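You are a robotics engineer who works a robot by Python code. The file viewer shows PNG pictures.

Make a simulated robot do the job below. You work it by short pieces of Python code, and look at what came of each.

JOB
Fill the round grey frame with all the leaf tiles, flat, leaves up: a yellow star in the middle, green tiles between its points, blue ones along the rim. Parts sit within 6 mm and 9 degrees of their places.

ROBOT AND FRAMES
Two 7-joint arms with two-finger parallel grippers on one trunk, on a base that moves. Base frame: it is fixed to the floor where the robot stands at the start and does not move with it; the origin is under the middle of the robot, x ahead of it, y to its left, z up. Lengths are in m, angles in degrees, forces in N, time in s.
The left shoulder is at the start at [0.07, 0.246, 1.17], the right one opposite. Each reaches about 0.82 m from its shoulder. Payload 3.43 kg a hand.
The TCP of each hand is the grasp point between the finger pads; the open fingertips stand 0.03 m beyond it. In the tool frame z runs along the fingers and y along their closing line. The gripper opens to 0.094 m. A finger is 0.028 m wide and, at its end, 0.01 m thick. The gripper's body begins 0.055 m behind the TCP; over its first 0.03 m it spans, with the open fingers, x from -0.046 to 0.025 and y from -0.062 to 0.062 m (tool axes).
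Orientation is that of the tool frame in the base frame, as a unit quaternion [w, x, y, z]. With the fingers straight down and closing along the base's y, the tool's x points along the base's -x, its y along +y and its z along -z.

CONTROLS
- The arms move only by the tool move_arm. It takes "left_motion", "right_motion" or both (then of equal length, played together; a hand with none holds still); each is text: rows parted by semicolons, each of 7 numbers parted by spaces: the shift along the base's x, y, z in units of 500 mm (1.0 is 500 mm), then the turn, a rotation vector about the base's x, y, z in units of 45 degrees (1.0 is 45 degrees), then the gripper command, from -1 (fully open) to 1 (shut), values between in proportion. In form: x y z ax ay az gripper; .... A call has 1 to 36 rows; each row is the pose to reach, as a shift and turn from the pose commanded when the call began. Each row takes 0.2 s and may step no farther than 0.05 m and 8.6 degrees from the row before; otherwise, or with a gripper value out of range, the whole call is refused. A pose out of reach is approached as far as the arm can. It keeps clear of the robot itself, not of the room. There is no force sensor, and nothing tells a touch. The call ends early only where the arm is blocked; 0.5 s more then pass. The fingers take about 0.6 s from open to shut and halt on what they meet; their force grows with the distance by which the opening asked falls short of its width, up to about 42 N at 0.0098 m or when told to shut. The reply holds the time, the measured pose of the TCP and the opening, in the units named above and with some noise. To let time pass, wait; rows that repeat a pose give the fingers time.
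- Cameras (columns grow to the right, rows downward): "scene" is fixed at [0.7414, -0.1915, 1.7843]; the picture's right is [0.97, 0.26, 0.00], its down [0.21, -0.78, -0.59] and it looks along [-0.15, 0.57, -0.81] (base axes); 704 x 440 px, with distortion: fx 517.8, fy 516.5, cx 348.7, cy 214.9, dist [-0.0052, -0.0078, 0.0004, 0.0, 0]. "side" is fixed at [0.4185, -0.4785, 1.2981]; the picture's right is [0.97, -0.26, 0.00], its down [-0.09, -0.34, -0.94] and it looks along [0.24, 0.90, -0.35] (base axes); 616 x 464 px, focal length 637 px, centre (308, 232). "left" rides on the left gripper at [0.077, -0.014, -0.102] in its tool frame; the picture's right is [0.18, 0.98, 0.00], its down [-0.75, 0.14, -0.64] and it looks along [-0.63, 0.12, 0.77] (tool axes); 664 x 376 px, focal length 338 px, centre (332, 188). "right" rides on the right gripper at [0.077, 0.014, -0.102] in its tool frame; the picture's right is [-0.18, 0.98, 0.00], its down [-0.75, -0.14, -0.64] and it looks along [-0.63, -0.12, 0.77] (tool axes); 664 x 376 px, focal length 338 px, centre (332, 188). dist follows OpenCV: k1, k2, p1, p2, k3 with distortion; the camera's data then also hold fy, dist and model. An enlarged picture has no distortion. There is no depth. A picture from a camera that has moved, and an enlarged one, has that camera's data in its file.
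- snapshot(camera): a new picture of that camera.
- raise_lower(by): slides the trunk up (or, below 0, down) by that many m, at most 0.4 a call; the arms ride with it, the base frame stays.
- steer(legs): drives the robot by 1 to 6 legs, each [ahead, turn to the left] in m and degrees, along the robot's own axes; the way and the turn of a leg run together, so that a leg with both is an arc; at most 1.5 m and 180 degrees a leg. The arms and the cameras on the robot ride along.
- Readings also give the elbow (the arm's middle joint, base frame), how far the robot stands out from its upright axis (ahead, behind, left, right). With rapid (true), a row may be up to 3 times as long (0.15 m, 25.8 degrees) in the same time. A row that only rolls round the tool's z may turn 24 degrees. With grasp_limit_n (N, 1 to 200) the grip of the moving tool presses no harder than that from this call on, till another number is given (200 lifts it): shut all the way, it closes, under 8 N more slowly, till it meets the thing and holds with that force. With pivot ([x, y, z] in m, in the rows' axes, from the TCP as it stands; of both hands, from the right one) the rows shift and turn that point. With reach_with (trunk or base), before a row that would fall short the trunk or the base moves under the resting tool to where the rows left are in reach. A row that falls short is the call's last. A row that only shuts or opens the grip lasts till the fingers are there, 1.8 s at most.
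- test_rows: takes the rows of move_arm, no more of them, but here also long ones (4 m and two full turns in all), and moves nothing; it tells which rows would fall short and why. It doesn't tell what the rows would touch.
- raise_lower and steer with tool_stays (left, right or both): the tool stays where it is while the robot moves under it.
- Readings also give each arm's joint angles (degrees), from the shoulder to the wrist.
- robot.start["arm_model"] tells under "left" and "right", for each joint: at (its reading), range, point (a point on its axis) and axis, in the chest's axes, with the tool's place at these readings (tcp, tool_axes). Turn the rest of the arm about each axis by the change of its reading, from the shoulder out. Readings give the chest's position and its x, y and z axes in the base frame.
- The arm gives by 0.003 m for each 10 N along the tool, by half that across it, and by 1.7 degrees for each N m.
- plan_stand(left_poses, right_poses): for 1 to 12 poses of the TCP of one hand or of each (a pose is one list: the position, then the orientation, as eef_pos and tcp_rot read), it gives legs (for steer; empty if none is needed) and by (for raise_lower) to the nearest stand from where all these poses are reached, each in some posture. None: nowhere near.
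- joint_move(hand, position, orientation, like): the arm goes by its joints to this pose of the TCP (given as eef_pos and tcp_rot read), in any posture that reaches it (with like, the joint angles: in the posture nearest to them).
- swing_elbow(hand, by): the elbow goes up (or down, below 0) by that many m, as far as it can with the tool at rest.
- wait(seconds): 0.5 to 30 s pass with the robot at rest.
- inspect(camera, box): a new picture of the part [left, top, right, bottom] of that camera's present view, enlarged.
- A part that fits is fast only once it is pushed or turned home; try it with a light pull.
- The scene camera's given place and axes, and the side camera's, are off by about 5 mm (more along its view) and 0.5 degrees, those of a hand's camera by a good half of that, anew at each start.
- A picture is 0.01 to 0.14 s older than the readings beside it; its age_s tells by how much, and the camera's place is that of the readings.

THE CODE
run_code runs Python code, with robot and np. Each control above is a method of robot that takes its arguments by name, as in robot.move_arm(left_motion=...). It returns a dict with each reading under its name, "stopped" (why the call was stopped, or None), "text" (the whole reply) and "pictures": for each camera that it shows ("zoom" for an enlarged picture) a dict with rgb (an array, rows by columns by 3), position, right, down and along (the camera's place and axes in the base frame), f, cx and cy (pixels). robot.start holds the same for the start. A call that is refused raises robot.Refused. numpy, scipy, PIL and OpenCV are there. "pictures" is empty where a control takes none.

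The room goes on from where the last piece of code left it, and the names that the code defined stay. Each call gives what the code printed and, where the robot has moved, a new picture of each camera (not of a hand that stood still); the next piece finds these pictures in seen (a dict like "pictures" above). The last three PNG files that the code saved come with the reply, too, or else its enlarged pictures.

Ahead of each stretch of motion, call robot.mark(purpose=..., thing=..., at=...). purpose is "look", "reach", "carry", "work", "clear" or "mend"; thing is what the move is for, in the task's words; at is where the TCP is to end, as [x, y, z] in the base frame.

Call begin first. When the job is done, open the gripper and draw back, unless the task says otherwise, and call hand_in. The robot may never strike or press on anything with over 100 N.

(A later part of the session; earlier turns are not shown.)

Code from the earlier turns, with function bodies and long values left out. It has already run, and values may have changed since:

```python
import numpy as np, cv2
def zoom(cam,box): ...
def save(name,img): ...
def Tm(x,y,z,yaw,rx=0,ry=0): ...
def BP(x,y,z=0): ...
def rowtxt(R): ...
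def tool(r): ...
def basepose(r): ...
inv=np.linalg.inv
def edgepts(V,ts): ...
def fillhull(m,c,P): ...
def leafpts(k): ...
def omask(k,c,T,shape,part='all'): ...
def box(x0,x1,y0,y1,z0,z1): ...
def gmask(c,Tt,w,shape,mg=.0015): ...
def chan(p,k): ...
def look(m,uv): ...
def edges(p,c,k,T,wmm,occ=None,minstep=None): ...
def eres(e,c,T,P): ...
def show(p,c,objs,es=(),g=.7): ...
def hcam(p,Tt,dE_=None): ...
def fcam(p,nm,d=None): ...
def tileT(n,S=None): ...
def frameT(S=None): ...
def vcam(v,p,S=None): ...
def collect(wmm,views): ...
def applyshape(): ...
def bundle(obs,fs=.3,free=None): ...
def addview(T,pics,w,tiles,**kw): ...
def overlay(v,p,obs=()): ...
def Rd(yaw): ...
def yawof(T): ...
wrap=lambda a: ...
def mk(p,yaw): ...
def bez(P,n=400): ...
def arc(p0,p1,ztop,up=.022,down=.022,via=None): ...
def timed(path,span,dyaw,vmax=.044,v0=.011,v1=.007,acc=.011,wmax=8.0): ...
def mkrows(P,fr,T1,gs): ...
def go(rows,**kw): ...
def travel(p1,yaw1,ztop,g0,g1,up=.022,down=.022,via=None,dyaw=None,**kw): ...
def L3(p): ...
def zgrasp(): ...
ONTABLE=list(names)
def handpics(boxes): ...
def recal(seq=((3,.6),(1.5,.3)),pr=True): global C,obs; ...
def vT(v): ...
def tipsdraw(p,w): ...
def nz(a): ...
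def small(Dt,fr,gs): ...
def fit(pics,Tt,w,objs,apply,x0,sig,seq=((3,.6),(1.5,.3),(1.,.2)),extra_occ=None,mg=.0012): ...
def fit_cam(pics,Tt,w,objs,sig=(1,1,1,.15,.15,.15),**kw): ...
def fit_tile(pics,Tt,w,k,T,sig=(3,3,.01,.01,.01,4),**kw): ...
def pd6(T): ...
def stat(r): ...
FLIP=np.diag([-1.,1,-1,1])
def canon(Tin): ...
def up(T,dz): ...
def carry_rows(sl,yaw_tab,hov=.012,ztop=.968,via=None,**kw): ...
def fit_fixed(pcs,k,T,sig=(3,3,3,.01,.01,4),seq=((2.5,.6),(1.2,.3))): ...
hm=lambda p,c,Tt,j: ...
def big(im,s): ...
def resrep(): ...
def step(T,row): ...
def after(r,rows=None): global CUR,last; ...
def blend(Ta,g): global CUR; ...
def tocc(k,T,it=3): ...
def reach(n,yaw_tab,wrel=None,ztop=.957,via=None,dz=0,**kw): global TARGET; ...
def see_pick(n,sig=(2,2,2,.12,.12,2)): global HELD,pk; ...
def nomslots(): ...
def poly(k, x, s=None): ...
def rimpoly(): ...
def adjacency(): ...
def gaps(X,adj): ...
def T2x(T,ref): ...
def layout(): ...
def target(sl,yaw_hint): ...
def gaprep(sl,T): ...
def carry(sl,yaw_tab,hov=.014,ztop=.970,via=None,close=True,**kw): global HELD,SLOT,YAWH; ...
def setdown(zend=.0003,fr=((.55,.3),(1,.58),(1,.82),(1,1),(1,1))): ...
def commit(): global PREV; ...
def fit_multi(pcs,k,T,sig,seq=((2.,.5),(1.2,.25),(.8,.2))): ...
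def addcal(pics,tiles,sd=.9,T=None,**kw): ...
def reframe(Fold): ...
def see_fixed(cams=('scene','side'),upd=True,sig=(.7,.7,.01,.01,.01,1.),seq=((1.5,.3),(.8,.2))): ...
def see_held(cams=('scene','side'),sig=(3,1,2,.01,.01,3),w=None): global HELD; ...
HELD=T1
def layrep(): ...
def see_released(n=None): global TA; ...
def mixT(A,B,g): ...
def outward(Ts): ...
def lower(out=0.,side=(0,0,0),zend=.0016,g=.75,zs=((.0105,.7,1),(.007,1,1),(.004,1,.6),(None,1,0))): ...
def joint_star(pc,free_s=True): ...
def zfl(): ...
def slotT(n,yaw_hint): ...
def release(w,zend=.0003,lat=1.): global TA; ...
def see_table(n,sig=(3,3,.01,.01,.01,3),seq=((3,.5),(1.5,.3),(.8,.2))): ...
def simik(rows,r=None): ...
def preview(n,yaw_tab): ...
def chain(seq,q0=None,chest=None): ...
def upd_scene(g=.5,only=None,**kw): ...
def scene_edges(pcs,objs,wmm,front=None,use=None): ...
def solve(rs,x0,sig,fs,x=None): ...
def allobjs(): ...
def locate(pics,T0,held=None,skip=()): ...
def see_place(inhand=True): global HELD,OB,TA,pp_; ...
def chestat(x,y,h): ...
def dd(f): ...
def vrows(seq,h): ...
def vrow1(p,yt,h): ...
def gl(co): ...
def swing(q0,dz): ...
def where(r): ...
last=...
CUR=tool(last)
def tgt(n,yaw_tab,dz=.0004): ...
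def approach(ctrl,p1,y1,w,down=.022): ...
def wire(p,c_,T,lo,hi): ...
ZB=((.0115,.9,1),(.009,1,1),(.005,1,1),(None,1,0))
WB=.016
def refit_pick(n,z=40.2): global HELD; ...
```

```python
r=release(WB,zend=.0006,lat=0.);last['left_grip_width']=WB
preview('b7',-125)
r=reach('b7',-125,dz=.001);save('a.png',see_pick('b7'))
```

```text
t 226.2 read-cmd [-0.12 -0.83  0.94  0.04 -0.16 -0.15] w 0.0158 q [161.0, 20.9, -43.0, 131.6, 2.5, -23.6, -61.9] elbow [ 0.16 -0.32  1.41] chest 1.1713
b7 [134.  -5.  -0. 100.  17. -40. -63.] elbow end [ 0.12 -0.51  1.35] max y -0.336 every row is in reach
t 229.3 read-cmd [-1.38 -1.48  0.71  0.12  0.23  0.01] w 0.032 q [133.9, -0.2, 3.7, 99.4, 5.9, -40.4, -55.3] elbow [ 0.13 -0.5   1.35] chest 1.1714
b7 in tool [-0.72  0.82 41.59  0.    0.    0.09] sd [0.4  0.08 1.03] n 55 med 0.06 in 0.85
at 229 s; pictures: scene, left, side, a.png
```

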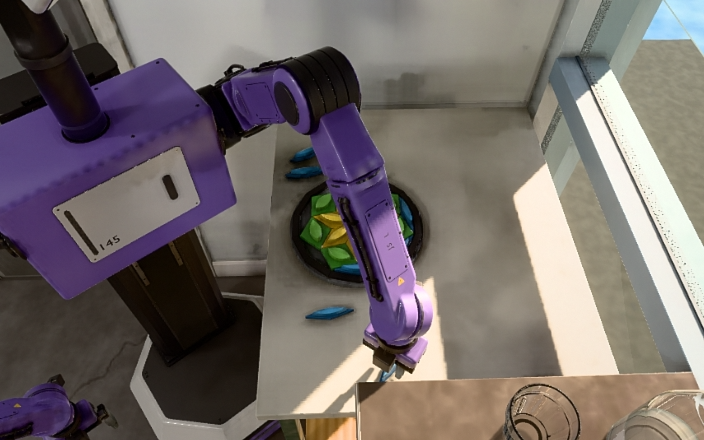

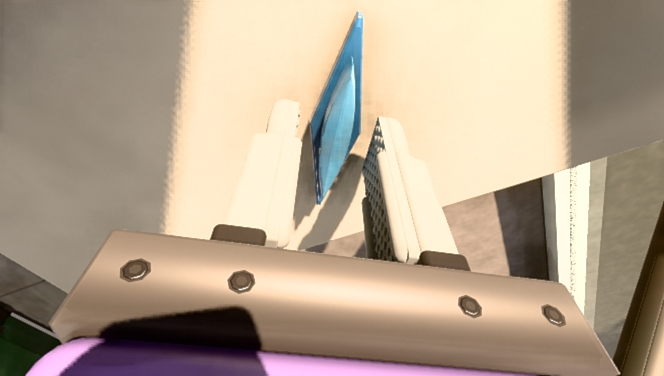

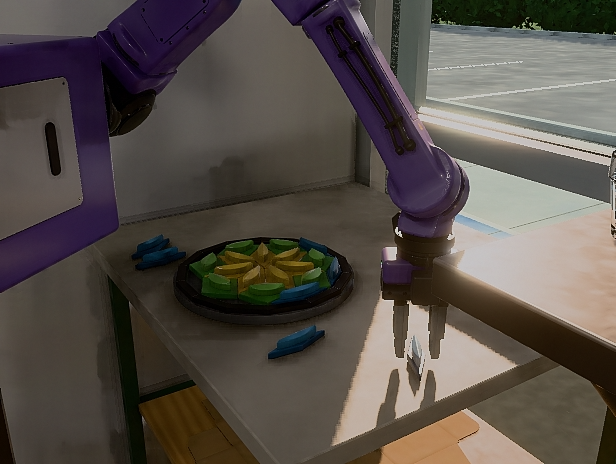

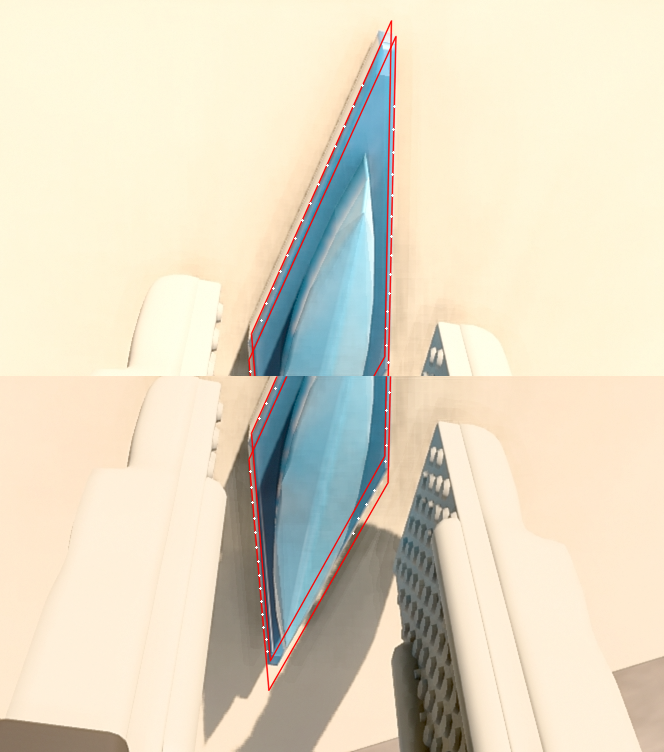

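```python
HELD[0,3]=.0023;HELD[2,3]=.0406;HELD[1,3]=-.0002;HELD[:3,:3]=FLIP[:3,:3];print(pd6(HELD@FLIP))
p0=CUR[:3,3].copy();p1=BP(.236,-.668,.975);y1=-73+16.6
a_=p0+[0,0,.012];path=np.vstack([np.linspace(p0,a_,30),bez([a_,a_+[0,0,.03],p1],200)])
dy=wrap(y1-yawof(CUR));P_,fr=timed(path,(40,229),dy,v0=.008,v1=.008)
rowsL=mkrows(P_,fr,dict(dyaw=dy,R=Rd(y1)),[1]*len(P_));print(np.round(rowsL,3));qL,el=simik(rowsL);print(qL,robot.test_rows(left_motion=rowtxt(rowsL))['text'])
for S_ in ([('sb6',-25),('b6',8),('sb2',-51),('b2',7),('sb1',77),('b1',27),('sb0',26)],[('sb6',-25),('b1',27),('sb0',26),('b2',7),('sb1',77),('b6',8),('sb2',-51)]):
    qq=chain(S_,qL,chestat(-.29,-.401,-5));print()
```

```text
[ 2.3 -0.2 40.6  0.   0.   0. ]
[[-0.     0.     0.026  0.     0.     0.     1.   ]
 [-0.001  0.001  0.05  -0.    -0.     0.152  1.   ]
 [-0.003  0.002  0.067 -0.    -0.     0.323  1.   ]
 [-0.006  0.004  0.082 -0.    -0.     0.494  1.   ]
 [-0.01   0.007  0.097 -0.    -0.     0.666  1.   ]
 [-0.014  0.01   0.111 -0.    -0.     0.837  1.   ]
 [-0.019  0.014  0.127 -0.    -0.     1.009  1.   ]
 [-0.026  0.019  0.145 -0.    -0.     1.155  1.   ]]
[147. -10.  -2. 105.  27. -49. -15.] every row is in reach
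 sb6 -25 [137. -15.   0.  97.  29. -46. -10.] elbow [ 0.01 -0.25  1.35] max y -0.23 min|j6| 46
  b6 8 [115. -18.  51.  74. -29. -67. 102.] elbow [ 0.04 -0.3   1.27] max y -0.26 min|j6| 47
 sb2 -51 [116.  11.  57. 107. -51. -68.  56.] elbow [ 0.07 -0.16  1.28] max y -0.16 min|j6| 67
  b2 7 [140.  46.  23. 136. -67. -58.  95.] elbow [-0.03  0.02  1.31] max y 0.02 min|j6| 58
 sb1 77 [141.   7.  34. 125. -39. -40. 160.] elbow [ 0.   -0.16  1.38] max y 0.02 min|j6| 40
  b1 27 [152.  53.   7. 136. -67. -58. 103.] elbow [-0.07  0.06  1.31] max y 0.06 min|j6| 41
 sb0 26 [134.  29.  32. 120. -50. -55. 107.] elbow [ 0.02 -0.05  1.33] max y 0.05 min|j6| 55

 sb6 -25 [137. -15.   0.  97.  29. -46. -10.] elbow [ 0.01 -0.25  1.35] max y -0.23 min|j6| 46
  b1 27 [151.  -8.  -9. 136.  41. -22.  -1.] elbow [-0.04 -0.21  1.41] max y -0.21 min|j6| 22
 sb0 26 [150. -16.   7. 120.  28. -33.  36.] elbow [-0.04 -0.26  1.39] max y -0.22 min|j6| 24
  b2 7 [153.  -5.   4. 136.  14. -19.  14.] elbow [-0.04 -0.2   1.41] max y -0.20 min|j6| 19
 sb1 77 [154. -16.  25. 125.  12. -29. 114.] elbow [-0.06 -0.26  1.41] max y -0.21 min|j6| 20
  b6 8 [112. -17.  53.  74. -33. -69. 104.] elbow [ 0.05 -0.29  1.26] max y -0.26 min|j6| 30
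 sb2 -51 [113.  12.  60. 107. -53. -72.  58.] elbow [ 0.07 -0.15  1.27] max y -0.15 min|j6| 70
at 229 s; pictures: scene, side
```

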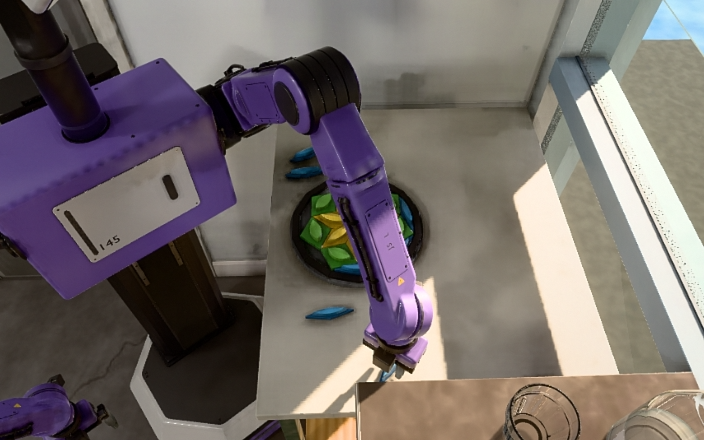

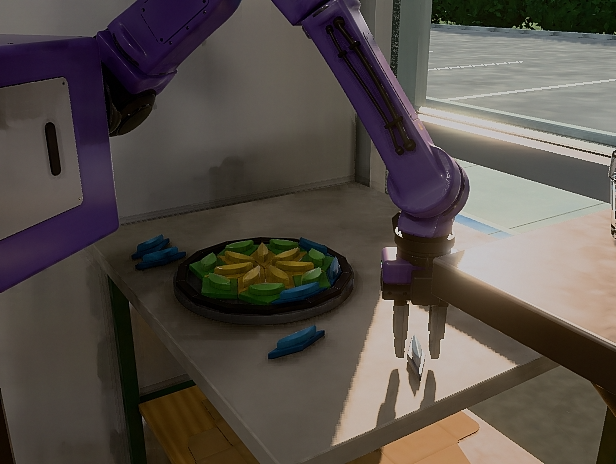

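```python
r=go([[0]*6+[1]]);assert .008<last['left_grip_width']<.014
ONTABLE.remove('b7')
Tq_=target('b6',-25+16.6);robot.mark(purpose='carry',thing='blue leaf tile',at=L3(Tq_[:3,3]+[0,0,.0406]))
r=go(rowsL);CUR0=CUR.copy();r0=last
r=robot.steer(legs=[[0,47.5],[-.05,0]]);print(r['stopped']);last=r;where(r);CUR=tool(r)
```

```text
t 231.1 read-cmd [-1.53 -1.32  1.01  0.12  0.23  0.01] w 0.0111 q [133.9, -0.3, 3.7, 99.3, 5.9, -40.4, -55.3] elbow [ 0.13 -0.5   1.35] chest 1.1714
t 233.3 read-cmd [-0.77 -0.76  1.1  -0.2   0.11 -0.19] w 0.0111 q [146.8, -10.3, -2.6, 105.4, 27.6, -49.3, -14.7] elbow [ 0.07 -0.49  1.39] chest 1.1712
None
base [-0.289  -0.4011] -4.65 tcp [ 0.2233 -0.2226  0.9739] -24.9 [146.7, -10.2, -2.6, 105.3, 27.5, -49.3, -14.7] elbow [-0.026 -0.229  1.393]
at 237 s; pictures: scene, right, left, side
```

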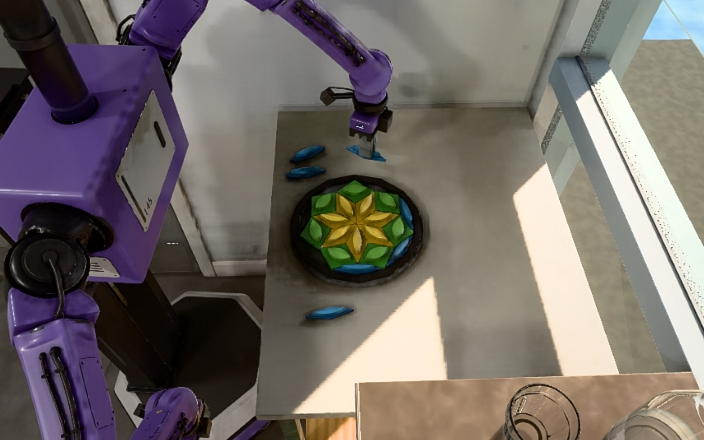

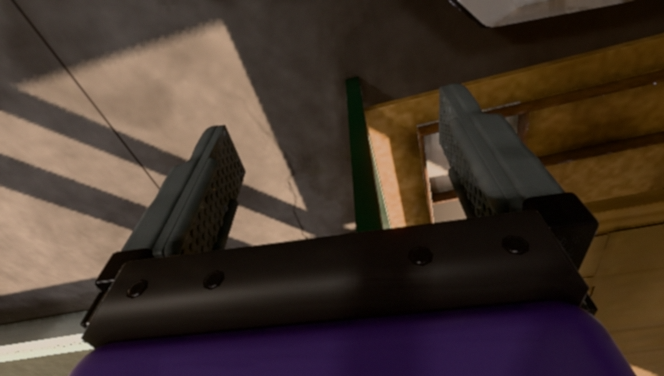

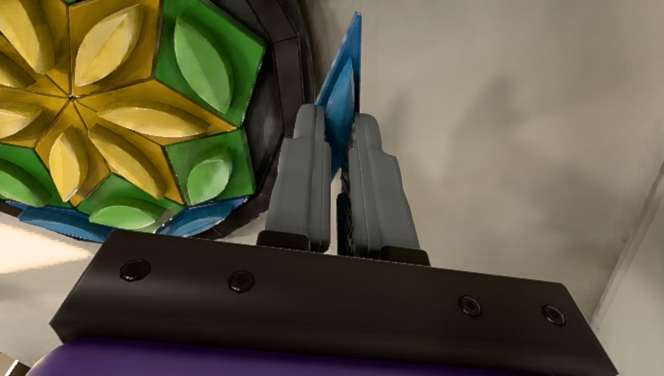

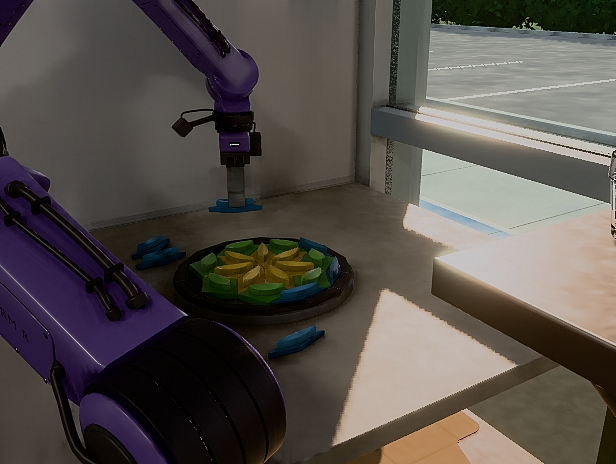

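```python
def baseT(r_):
    x_,y_,h_=r_['robot x, y, heading'];b_=basepose(r_);return Tm(x_,y_,0,(h_+b_[2])/2)
Cm=baseT(last)@inv(baseT(r0))@CUR0;print(pd6(inv(Cm)@tool(last)))
Cm[:2,3]=.5*Cm[:2,3]+.5*tool(last)[:2,3];Cm[2,3]=.6*Cm[2,3]+.4*tool(last)[2,3];CUR=Cm
pt=[zoom('left',[245,0,435,135]),zoom('left',[270,120,400,225])]
Th,x,sd,obh,rr=fit_tile(pt,CUR,last['left_grip_width'],'b',CUR@HELD,sig=(2,.7,.3,.01,.01,1.5),mg=.0008,seq=((2,.5),(1.2,.3),(.8,.2)))
print(pd6(inv(CUR)@Th@FLIP),stat(rr))
if abs(x[0])<1.2: HELD=inv(CUR)@Th
SLOT='b6';YAWH=-25+16.6
Tt=up(target(SLOT,YAWH),.0145);Tt[:3,3]+=outward(Tt)*.0002;Tt=Tt@inv(HELD)
p1=Tt[:3,3];b_=p1+[0,0,.012];path=np.vstack([bez([CUR[:3,3],np.r_[p1[:2],.968],b_],200),np.linspace(b_,p1,30)])
dy=wrap(yawof(Tt)-yawof(CUR));P_,fr=timed(path,(0,190),dy,v0=.01,v1=.005)
rows=mkrows(P_,fr,dict(dyaw=dy,R=Rd(yawof(Tt))),[1]*len(P_));print(simik(rows)[0],len(rows))
r=go(rows);save('a.png',see_place(inhand=False))
```

```text
[ 1.18 -1.3   1.1  -0.1   0.24 -0.09]
[ 1.94 -0.49 40.6  -0.    0.    0.17] n 22 med 0.03 in 1.00
[138. -15.   0.  97.  29. -47. -10.] 5
t 238.7 read-cmd [ 1.55  0.2  -2.08 -0.1   0.24 -0.08] w 0.0111 q [137.6, -10.9, 3.4, 97.0, 20.8, -46.9, -5.1] elbow [ 0.01 -0.24  1.36] chest 1.1711
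locate [ 1.22 -0.07  1.17 -0.07  0.07 -0.07] sd [0.24 0.13 0.43] n 124 med 0.07 in 0.86 {'y6': (30, 0.09), 'y3': (8, 0.03), 'g0': (41, 0.05), 'y5': (3, 0.36), 'y4': (18, 0.61), 'g4': (5, 0.12), 'g6': (12, 0.02), 'g5': (7, 0.32)}
actual-cmd [ 2.15  0.05 -0.08 -0.13  0.21 -0.12]
tile in target [-2.3   0.33 14.59  0.13  0.21  0.12] {'g0.0': [1.1, 0.9], 'g6.1': [2.4, 1.8], 'R.2': [1.4, 1.4], 'R.3': [0.3, 0.4]}
at 239 s; pictures: scene, left, side, a.png
```

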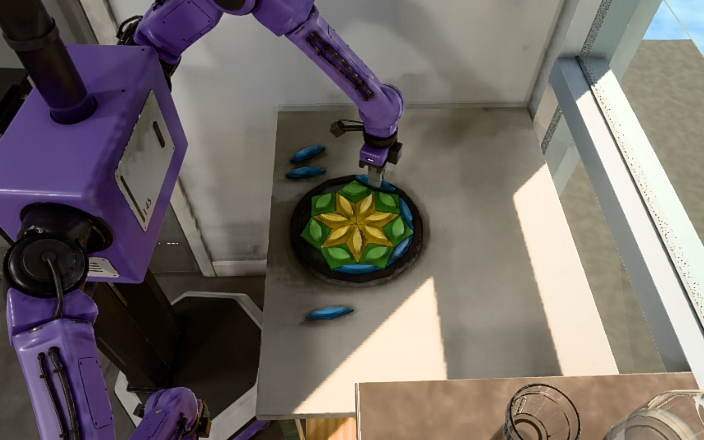

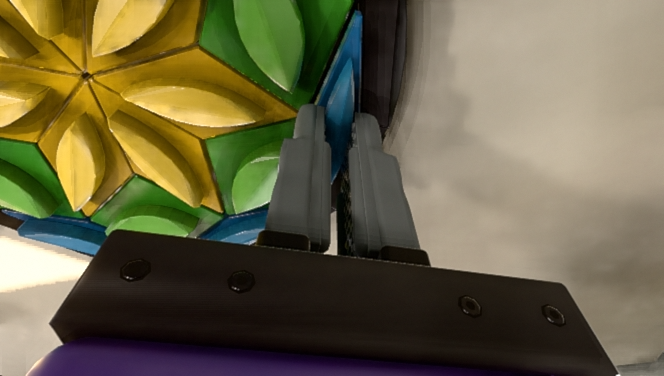

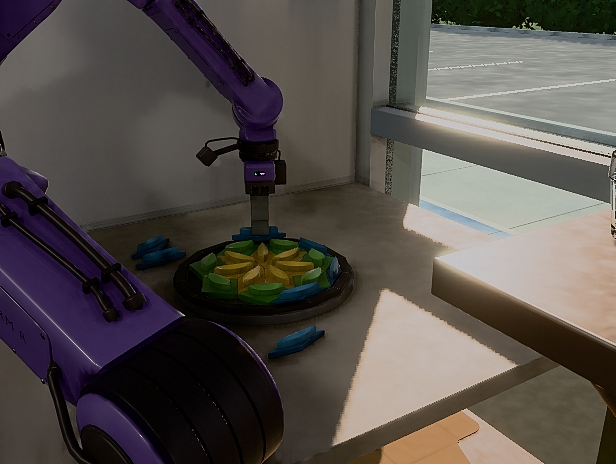

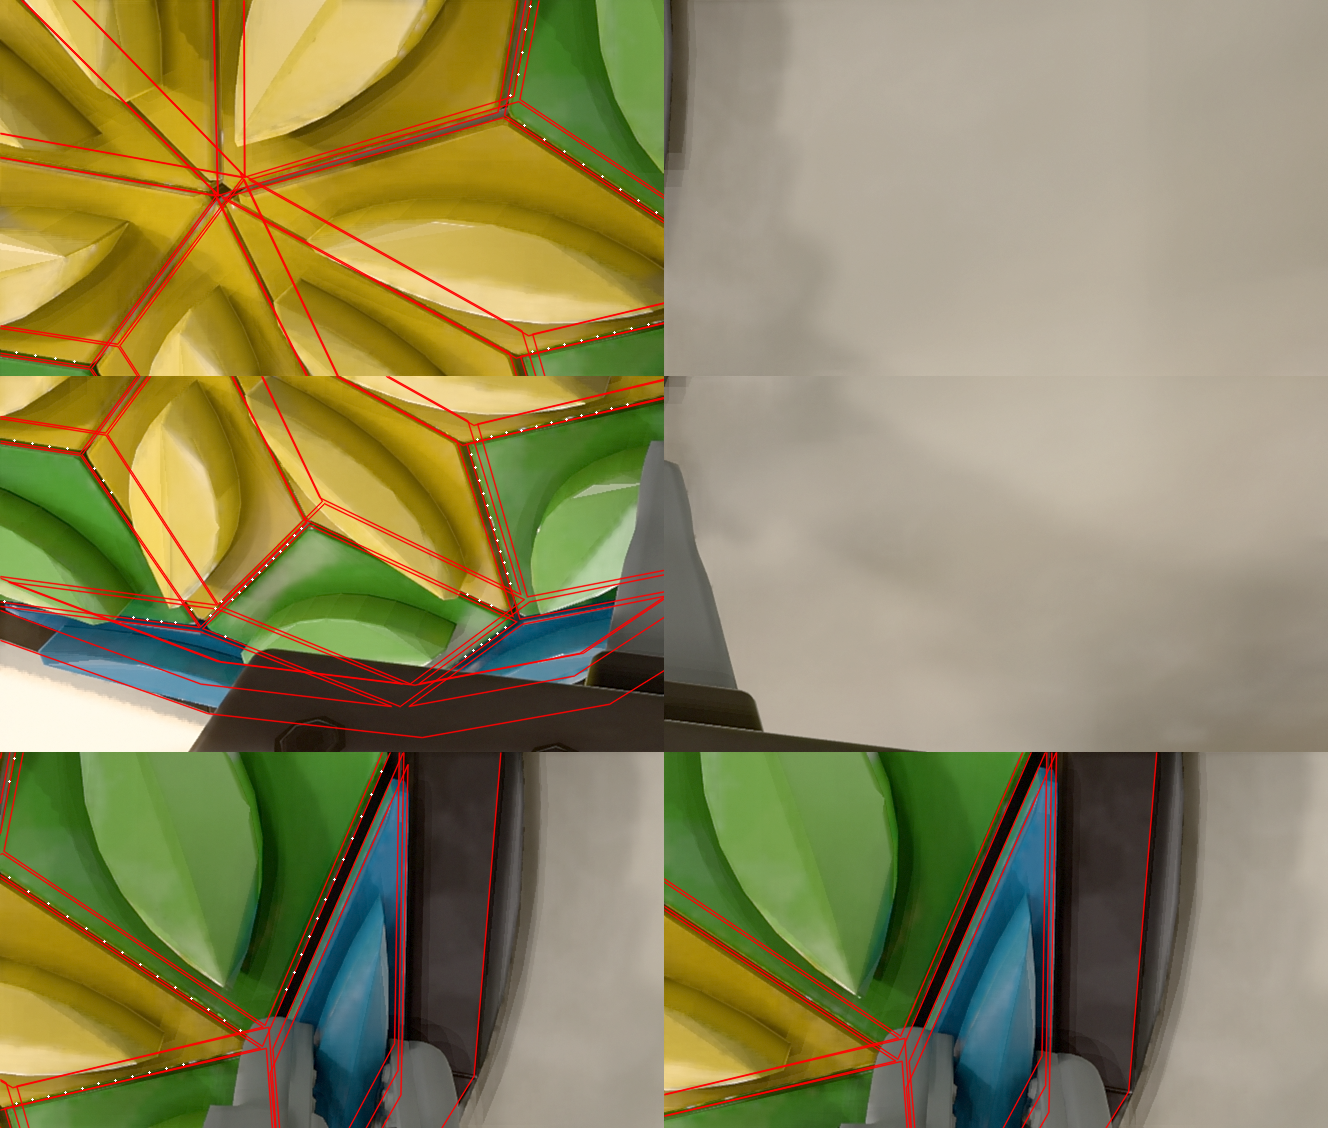

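```python
HELD[1,3]=-.0003
r=lower(out=.0001,g=.9,zs=((.012,.9,1),(.009,1,1),(.005,1,1),(None,1,0)));save('a.png',see_place(inhand=False))
```

```text
rows mm [[1.8, -0.7, -2.6], [2.0, -0.7, -5.6], [2.0, -0.7, -9.6], [2.0, -0.8, -13.8]] -0.11
t 240.0 read-cmd [ 1.83 -1.64  0.93 -0.09  0.35 -0.07] w 0.0111 q [135.2, -11.1, 3.2, 96.0, 20.4, -45.3, -5.4] elbow [ 0.01 -0.24  1.35] chest 1.1711
locate [ 0.9   1.02  0.7  -0.04  0.05  0.06] sd [0.28 0.18 0.47] n 83 med 0.11 in 0.90 {'y6': (23, 0.06), 'g0': (23, 0.06), 'y5': (3, 0.29), 'y4': (18, 0.28), 'g4': (4, 0.15), 'g6': (12, 0.1)}
actual-cmd [ 2.    0.04  1.25 -0.09  0.26  0.01]
tile in target [-0.12 -0.02 -0.53  0.09  0.26 -0.12] {'g0.0': [1.2, 1.3], 'g6.1': [1.4, 0.9], 'R.2': [1.4, 1.3], 'R.3': [1.2, 1.0]}
at 240 s; pictures: scene, left, side, a.png
```

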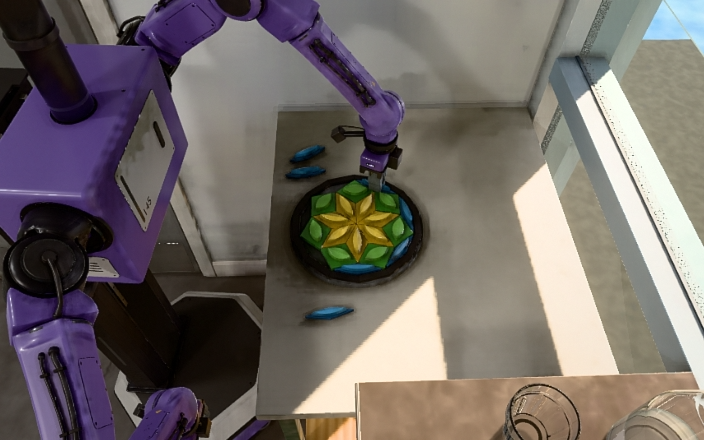

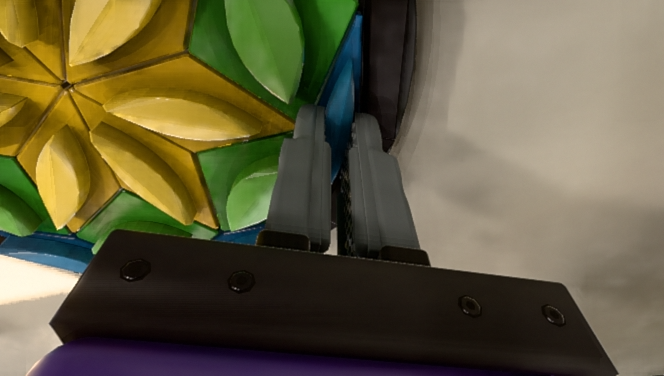

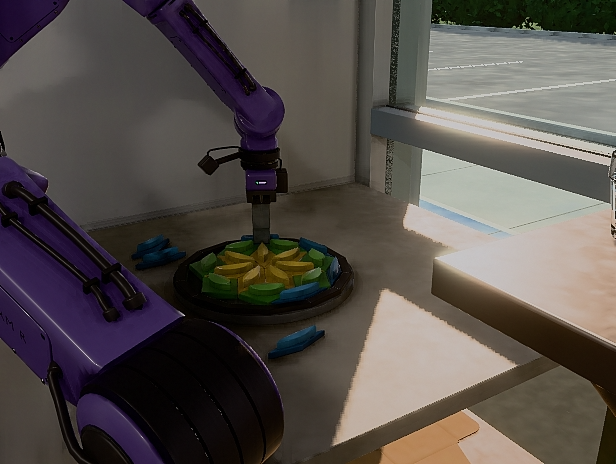

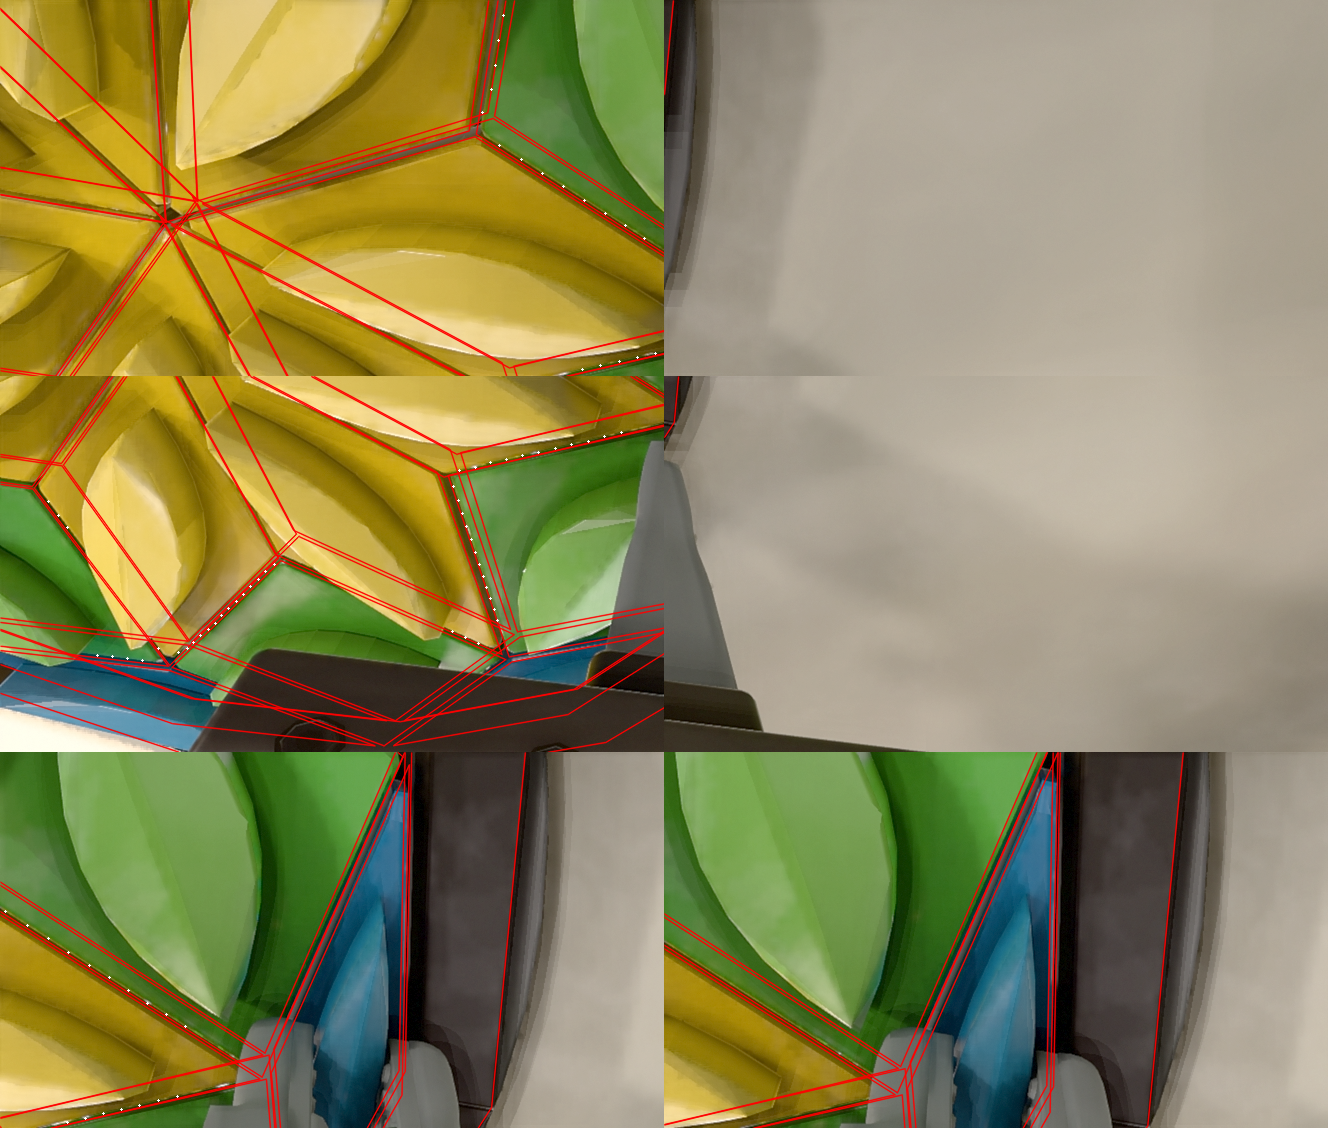

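```python
r=release(WB,zend=.0006,lat=0.);last['left_grip_width']=WB
CUR[:3,3]+=CUR[:3,:3]@np.array([.0016,-.0005,.0003])
preview('b1',27)
r=reach('b1',27,dz=.001);save('a.png',see_pick('b1'))
```

```text
t 240.6 read-cmd [ 3.24 -2.37 -0.77 -0.09  0.35 -0.07] w 0.0156 q [135.3, -11.2, 3.3, 96.2, 20.4, -45.1, -5.5] elbow [ 0.01 -0.24  1.35] chest 1.1711
b1 [150.  -4.  -8. 135.  32. -19.   6.] elbow end [-0.03 -0.2   1.41] max y -0.196 every row is in reach
t 243.5 read-cmd [ 2.24 -1.39 -1.49 -0.26  0.02 -0.2 ] w 0.0317 q [149.9, -4.0, -7.7, 135.4, 30.4, -19.3, 7.6] elbow [-0.03 -0.19  1.41] chest 1.1711
b1 in tool [-1.17  0.17 39.92  0.   -0.   -0.01] sd [0.33 0.08 0.65] n 56 med 0.02 in 1.00
at 243 s; pictures: scene, left, side, a.png
```

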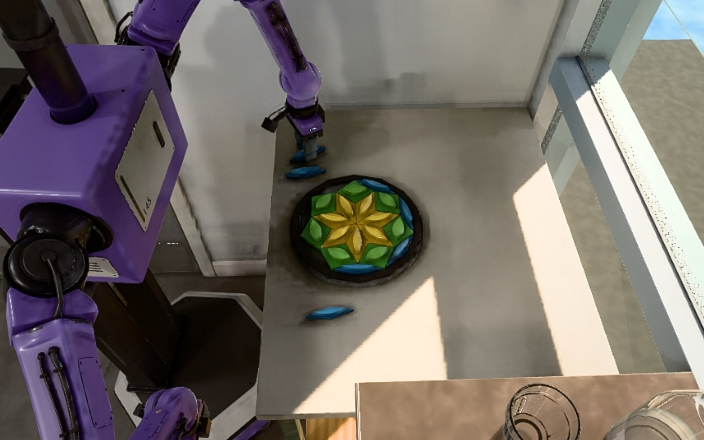

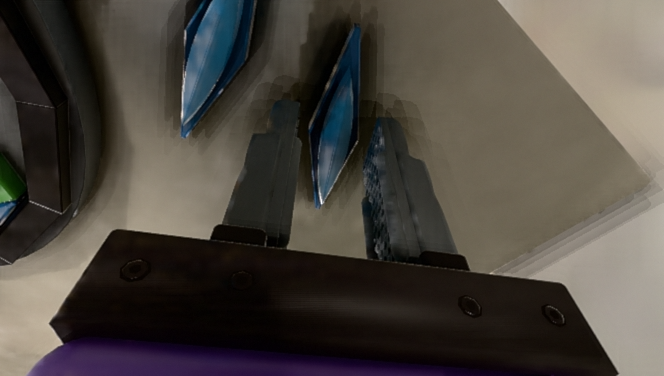

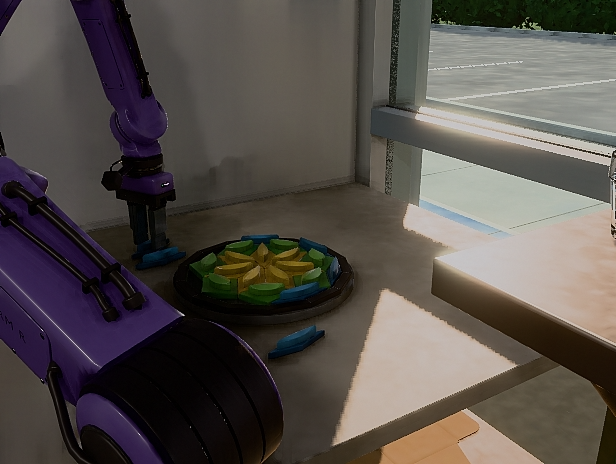

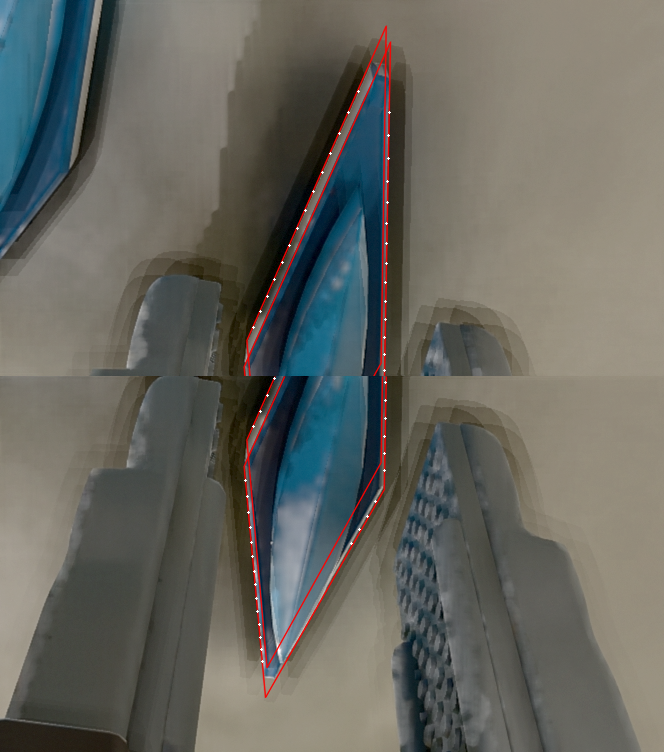

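```python
r=carry('b0',26,out=.0002,ztop=.968);save('a.png',see_place(inhand=False))
```

```text
t 245.2 read-cmd [ 1.9  -0.75  0.51 -0.26  0.02 -0.2 ] w 0.011 q [149.8, -4.1, -7.6, 135.4, 30.4, -19.2, 7.6] elbow [-0.03 -0.19  1.41] chest 1.1711
t 247.7 read-cmd [-0.82  0.35  0.14 -0.3   0.13 -0.1 ] w 0.011 q [149.6, -11.4, 9.3, 119.7, 18.8, -33.8, 44.1] elbow [-0.04 -0.24  1.4 ] chest 1.1711
locate [ 1.43  0.91  1.66 -0.14  0.08 -0.01] sd [0.26 0.14 0.44] n 113 med 0.07 in 0.96 {'y0': (30, 0.06), 'g1': (37, 0.06), 'y5': (18, 0.08), 'y6': (3, 0.31), 'y4': (4, 0.06), 'g0': (12, 0.03), 'g6': (5, 0.34), 'g5': (4, 0.08)}
actual-cmd [ 0.94  1.12  1.73 -0.32  0.15 -0.07]
tile in target [-1.05  1.55 12.26  0.32  0.15  0.07] {'g0.0': [3.5, 3.5], 'R.1': [0.3, 0.2], 'R.2': [0.0, -0.1], 'g1.3': [2.9, 2.7]}
at 248 s; pictures: scene, left, side, a.png
```

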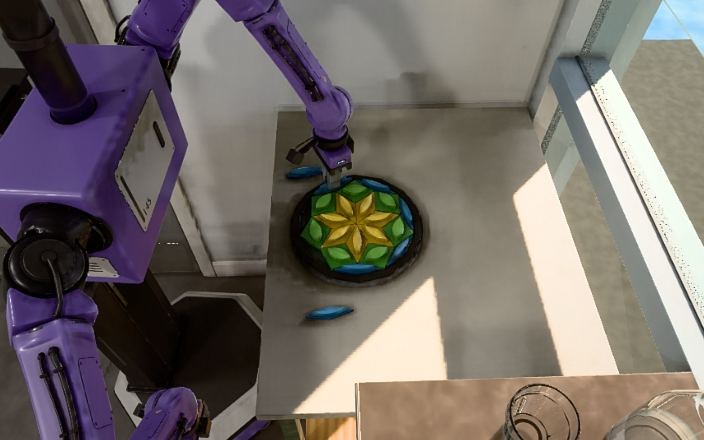

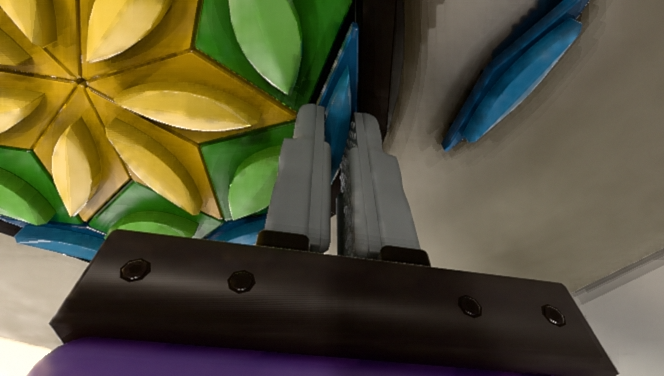

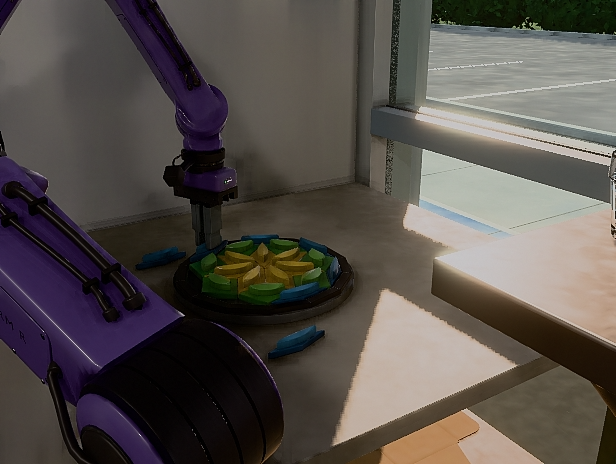

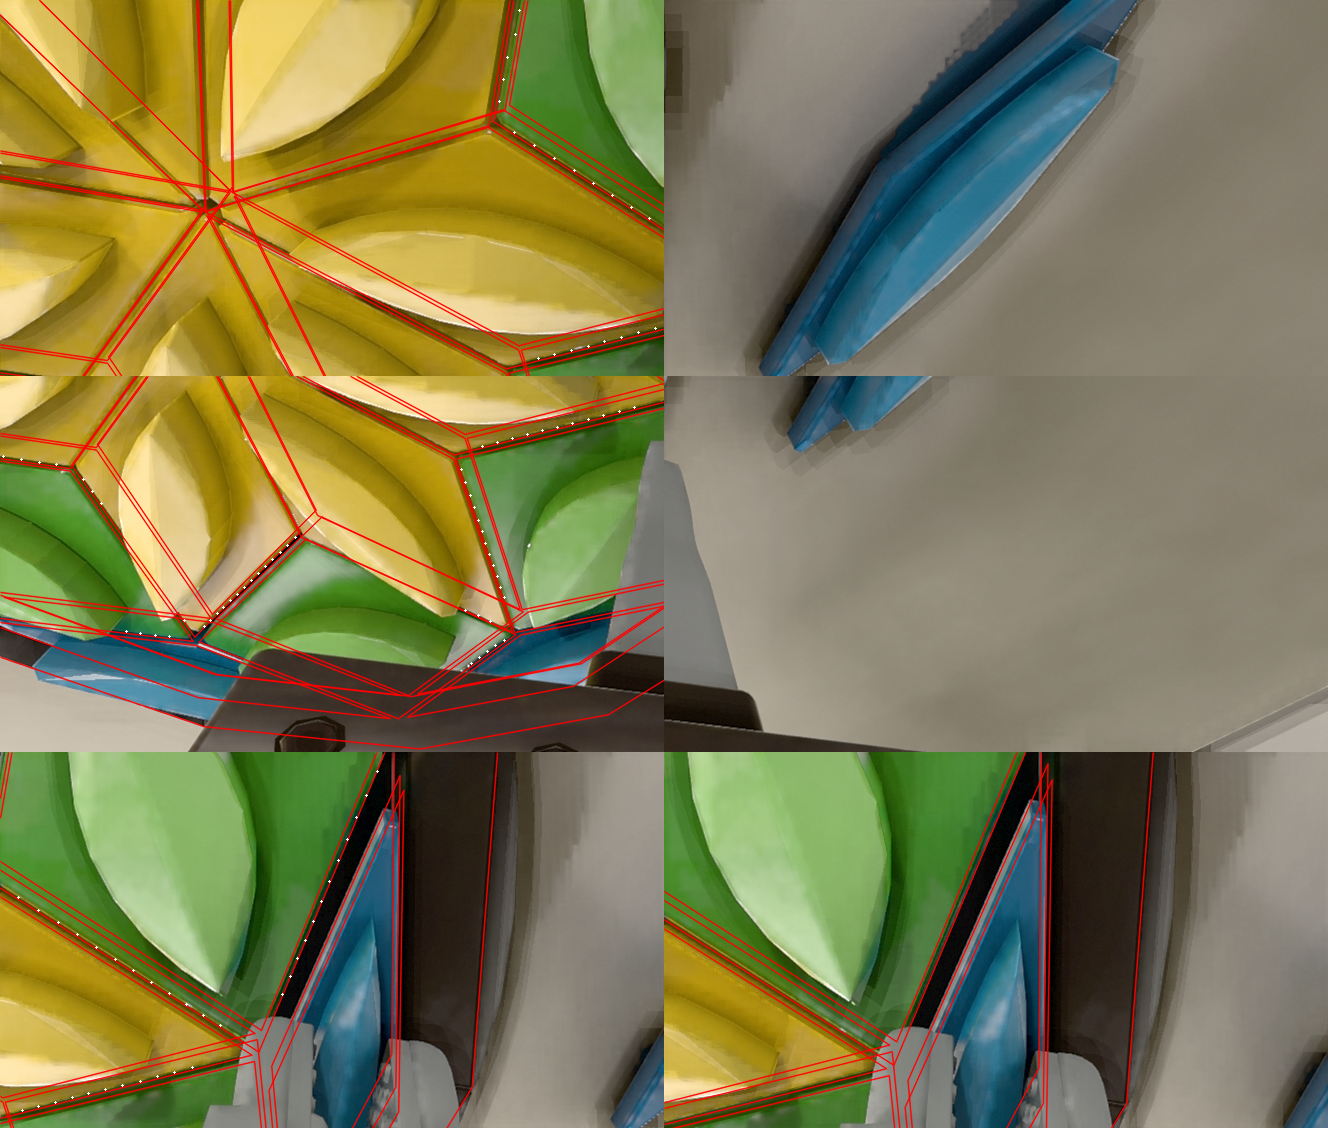

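```python
HELD[1,3]=-.00045
r=lower(out=.0001,g=.85,zs=ZB,zend=.001);save('a.png',see_place(inhand=False))
```

```text
rows mm [[1.2, -0.1, -0.8], [1.3, -0.1, -3.3], [1.3, -0.1, -7.3], [1.4, -0.2, -11.3]] -0.06
t 248.8 read-cmd [ 0.77 -0.21 -1.93 -0.3   0.13 -0.16] w 0.011 q [147.9, -11.8, 9.2, 119.0, 18.6, -32.5, 43.8] elbow [-0.03 -0.24  1.4 ] chest 1.1712
locate [ 0.5   0.82  0.95 -0.1   0.06  0.01] sd [0.28 0.18 0.48] n 82 med 0.08 in 0.96 {'y0': (22, 0.1), 'g1': (23, 0.06), 'y5': (18, 0.1), 'y6': (3, 0.23), 'g0': (12, 0.06), 'g5': (4, 0.05)}
actual-cmd [ 0.97  0.7  -0.2  -0.28  0.14 -0.09]
tile in target [-0.17 -0.25  2.94  0.28  0.14  0.03] {'g0.0': [1.5, 1.5], 'R.1': [1.9, 1.7], 'R.2': [2.0, 1.9], 'g1.3': [1.4, 1.1]}
at 249 s; pictures: scene, left, side, a.png
```

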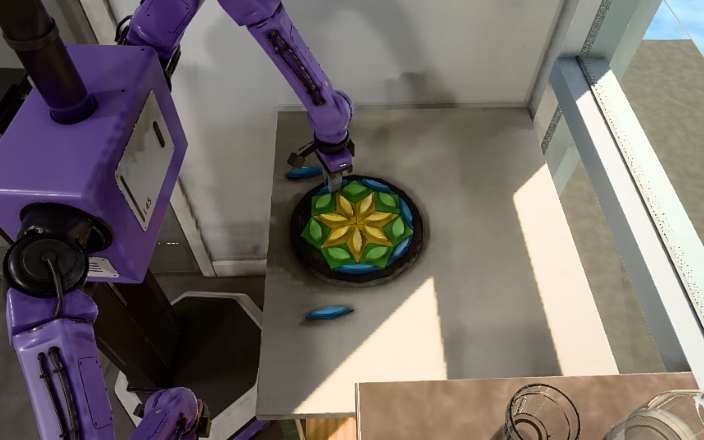

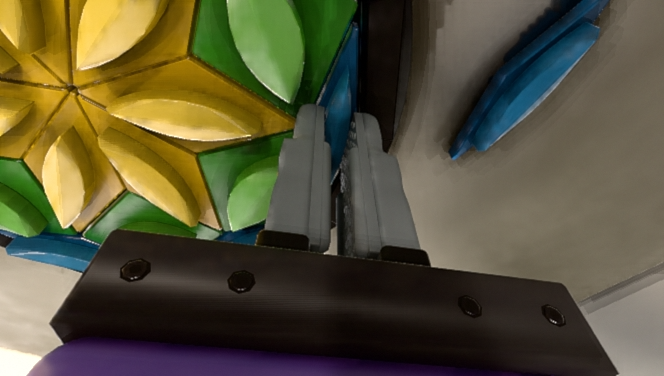

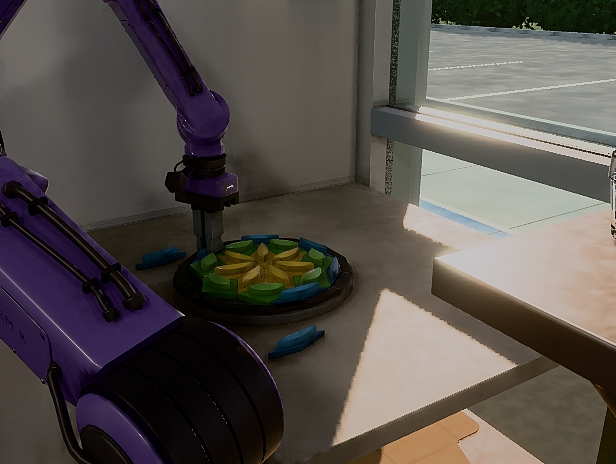

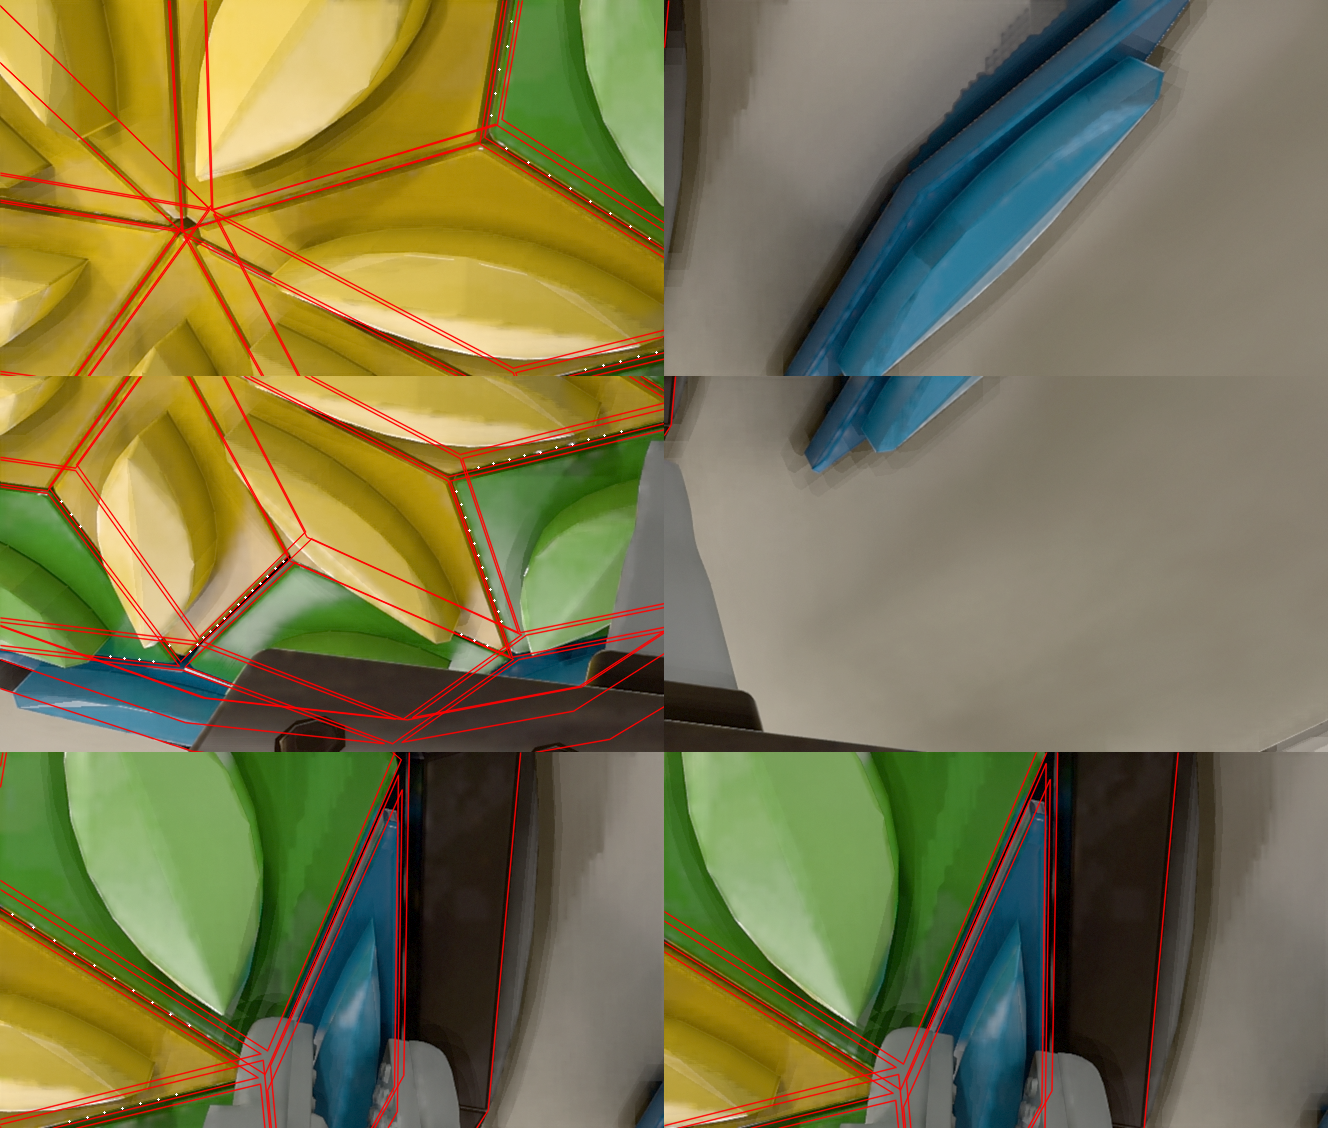

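```python
r=release(WB,zend=.001,lat=0.);last['left_grip_width']=WB
preview('b2',7)
r=reach('b2',7,dz=.0012);save('a.png',see_pick('b2'))
```

```text
finish [ 0.   0.  -1.9]
t 249.6 read-cmd [ 1.94 -1.05 -1.36 -0.49  0.3  -0.16] w 0.0157 q [147.3, -11.9, 9.1, 118.9, 18.5, -32.0, 43.6] elbow [-0.03 -0.24  1.39] chest 1.171
b2 [150.  -3.   5. 135.   4. -18.  23.] elbow end [-0.03 -0.2   1.41] max y -0.191 every row is in reach
t 251.7 read-cmd [ 1.65  0.17  0.51 -0.14  0.09 -0.14] w 0.0317 q [150.5, -2.4, 4.5, 135.3, 4.0, -17.6, 22.2] elbow [-0.03 -0.19  1.41] chest 1.1711
b2 in tool [-1.35 -0.3  39.13  0.   -0.    0.23] sd [0.34 0.07 0.72] n 54 med 0.02 in 1.00
at 252 s; pictures: scene, left, side, a.png
```

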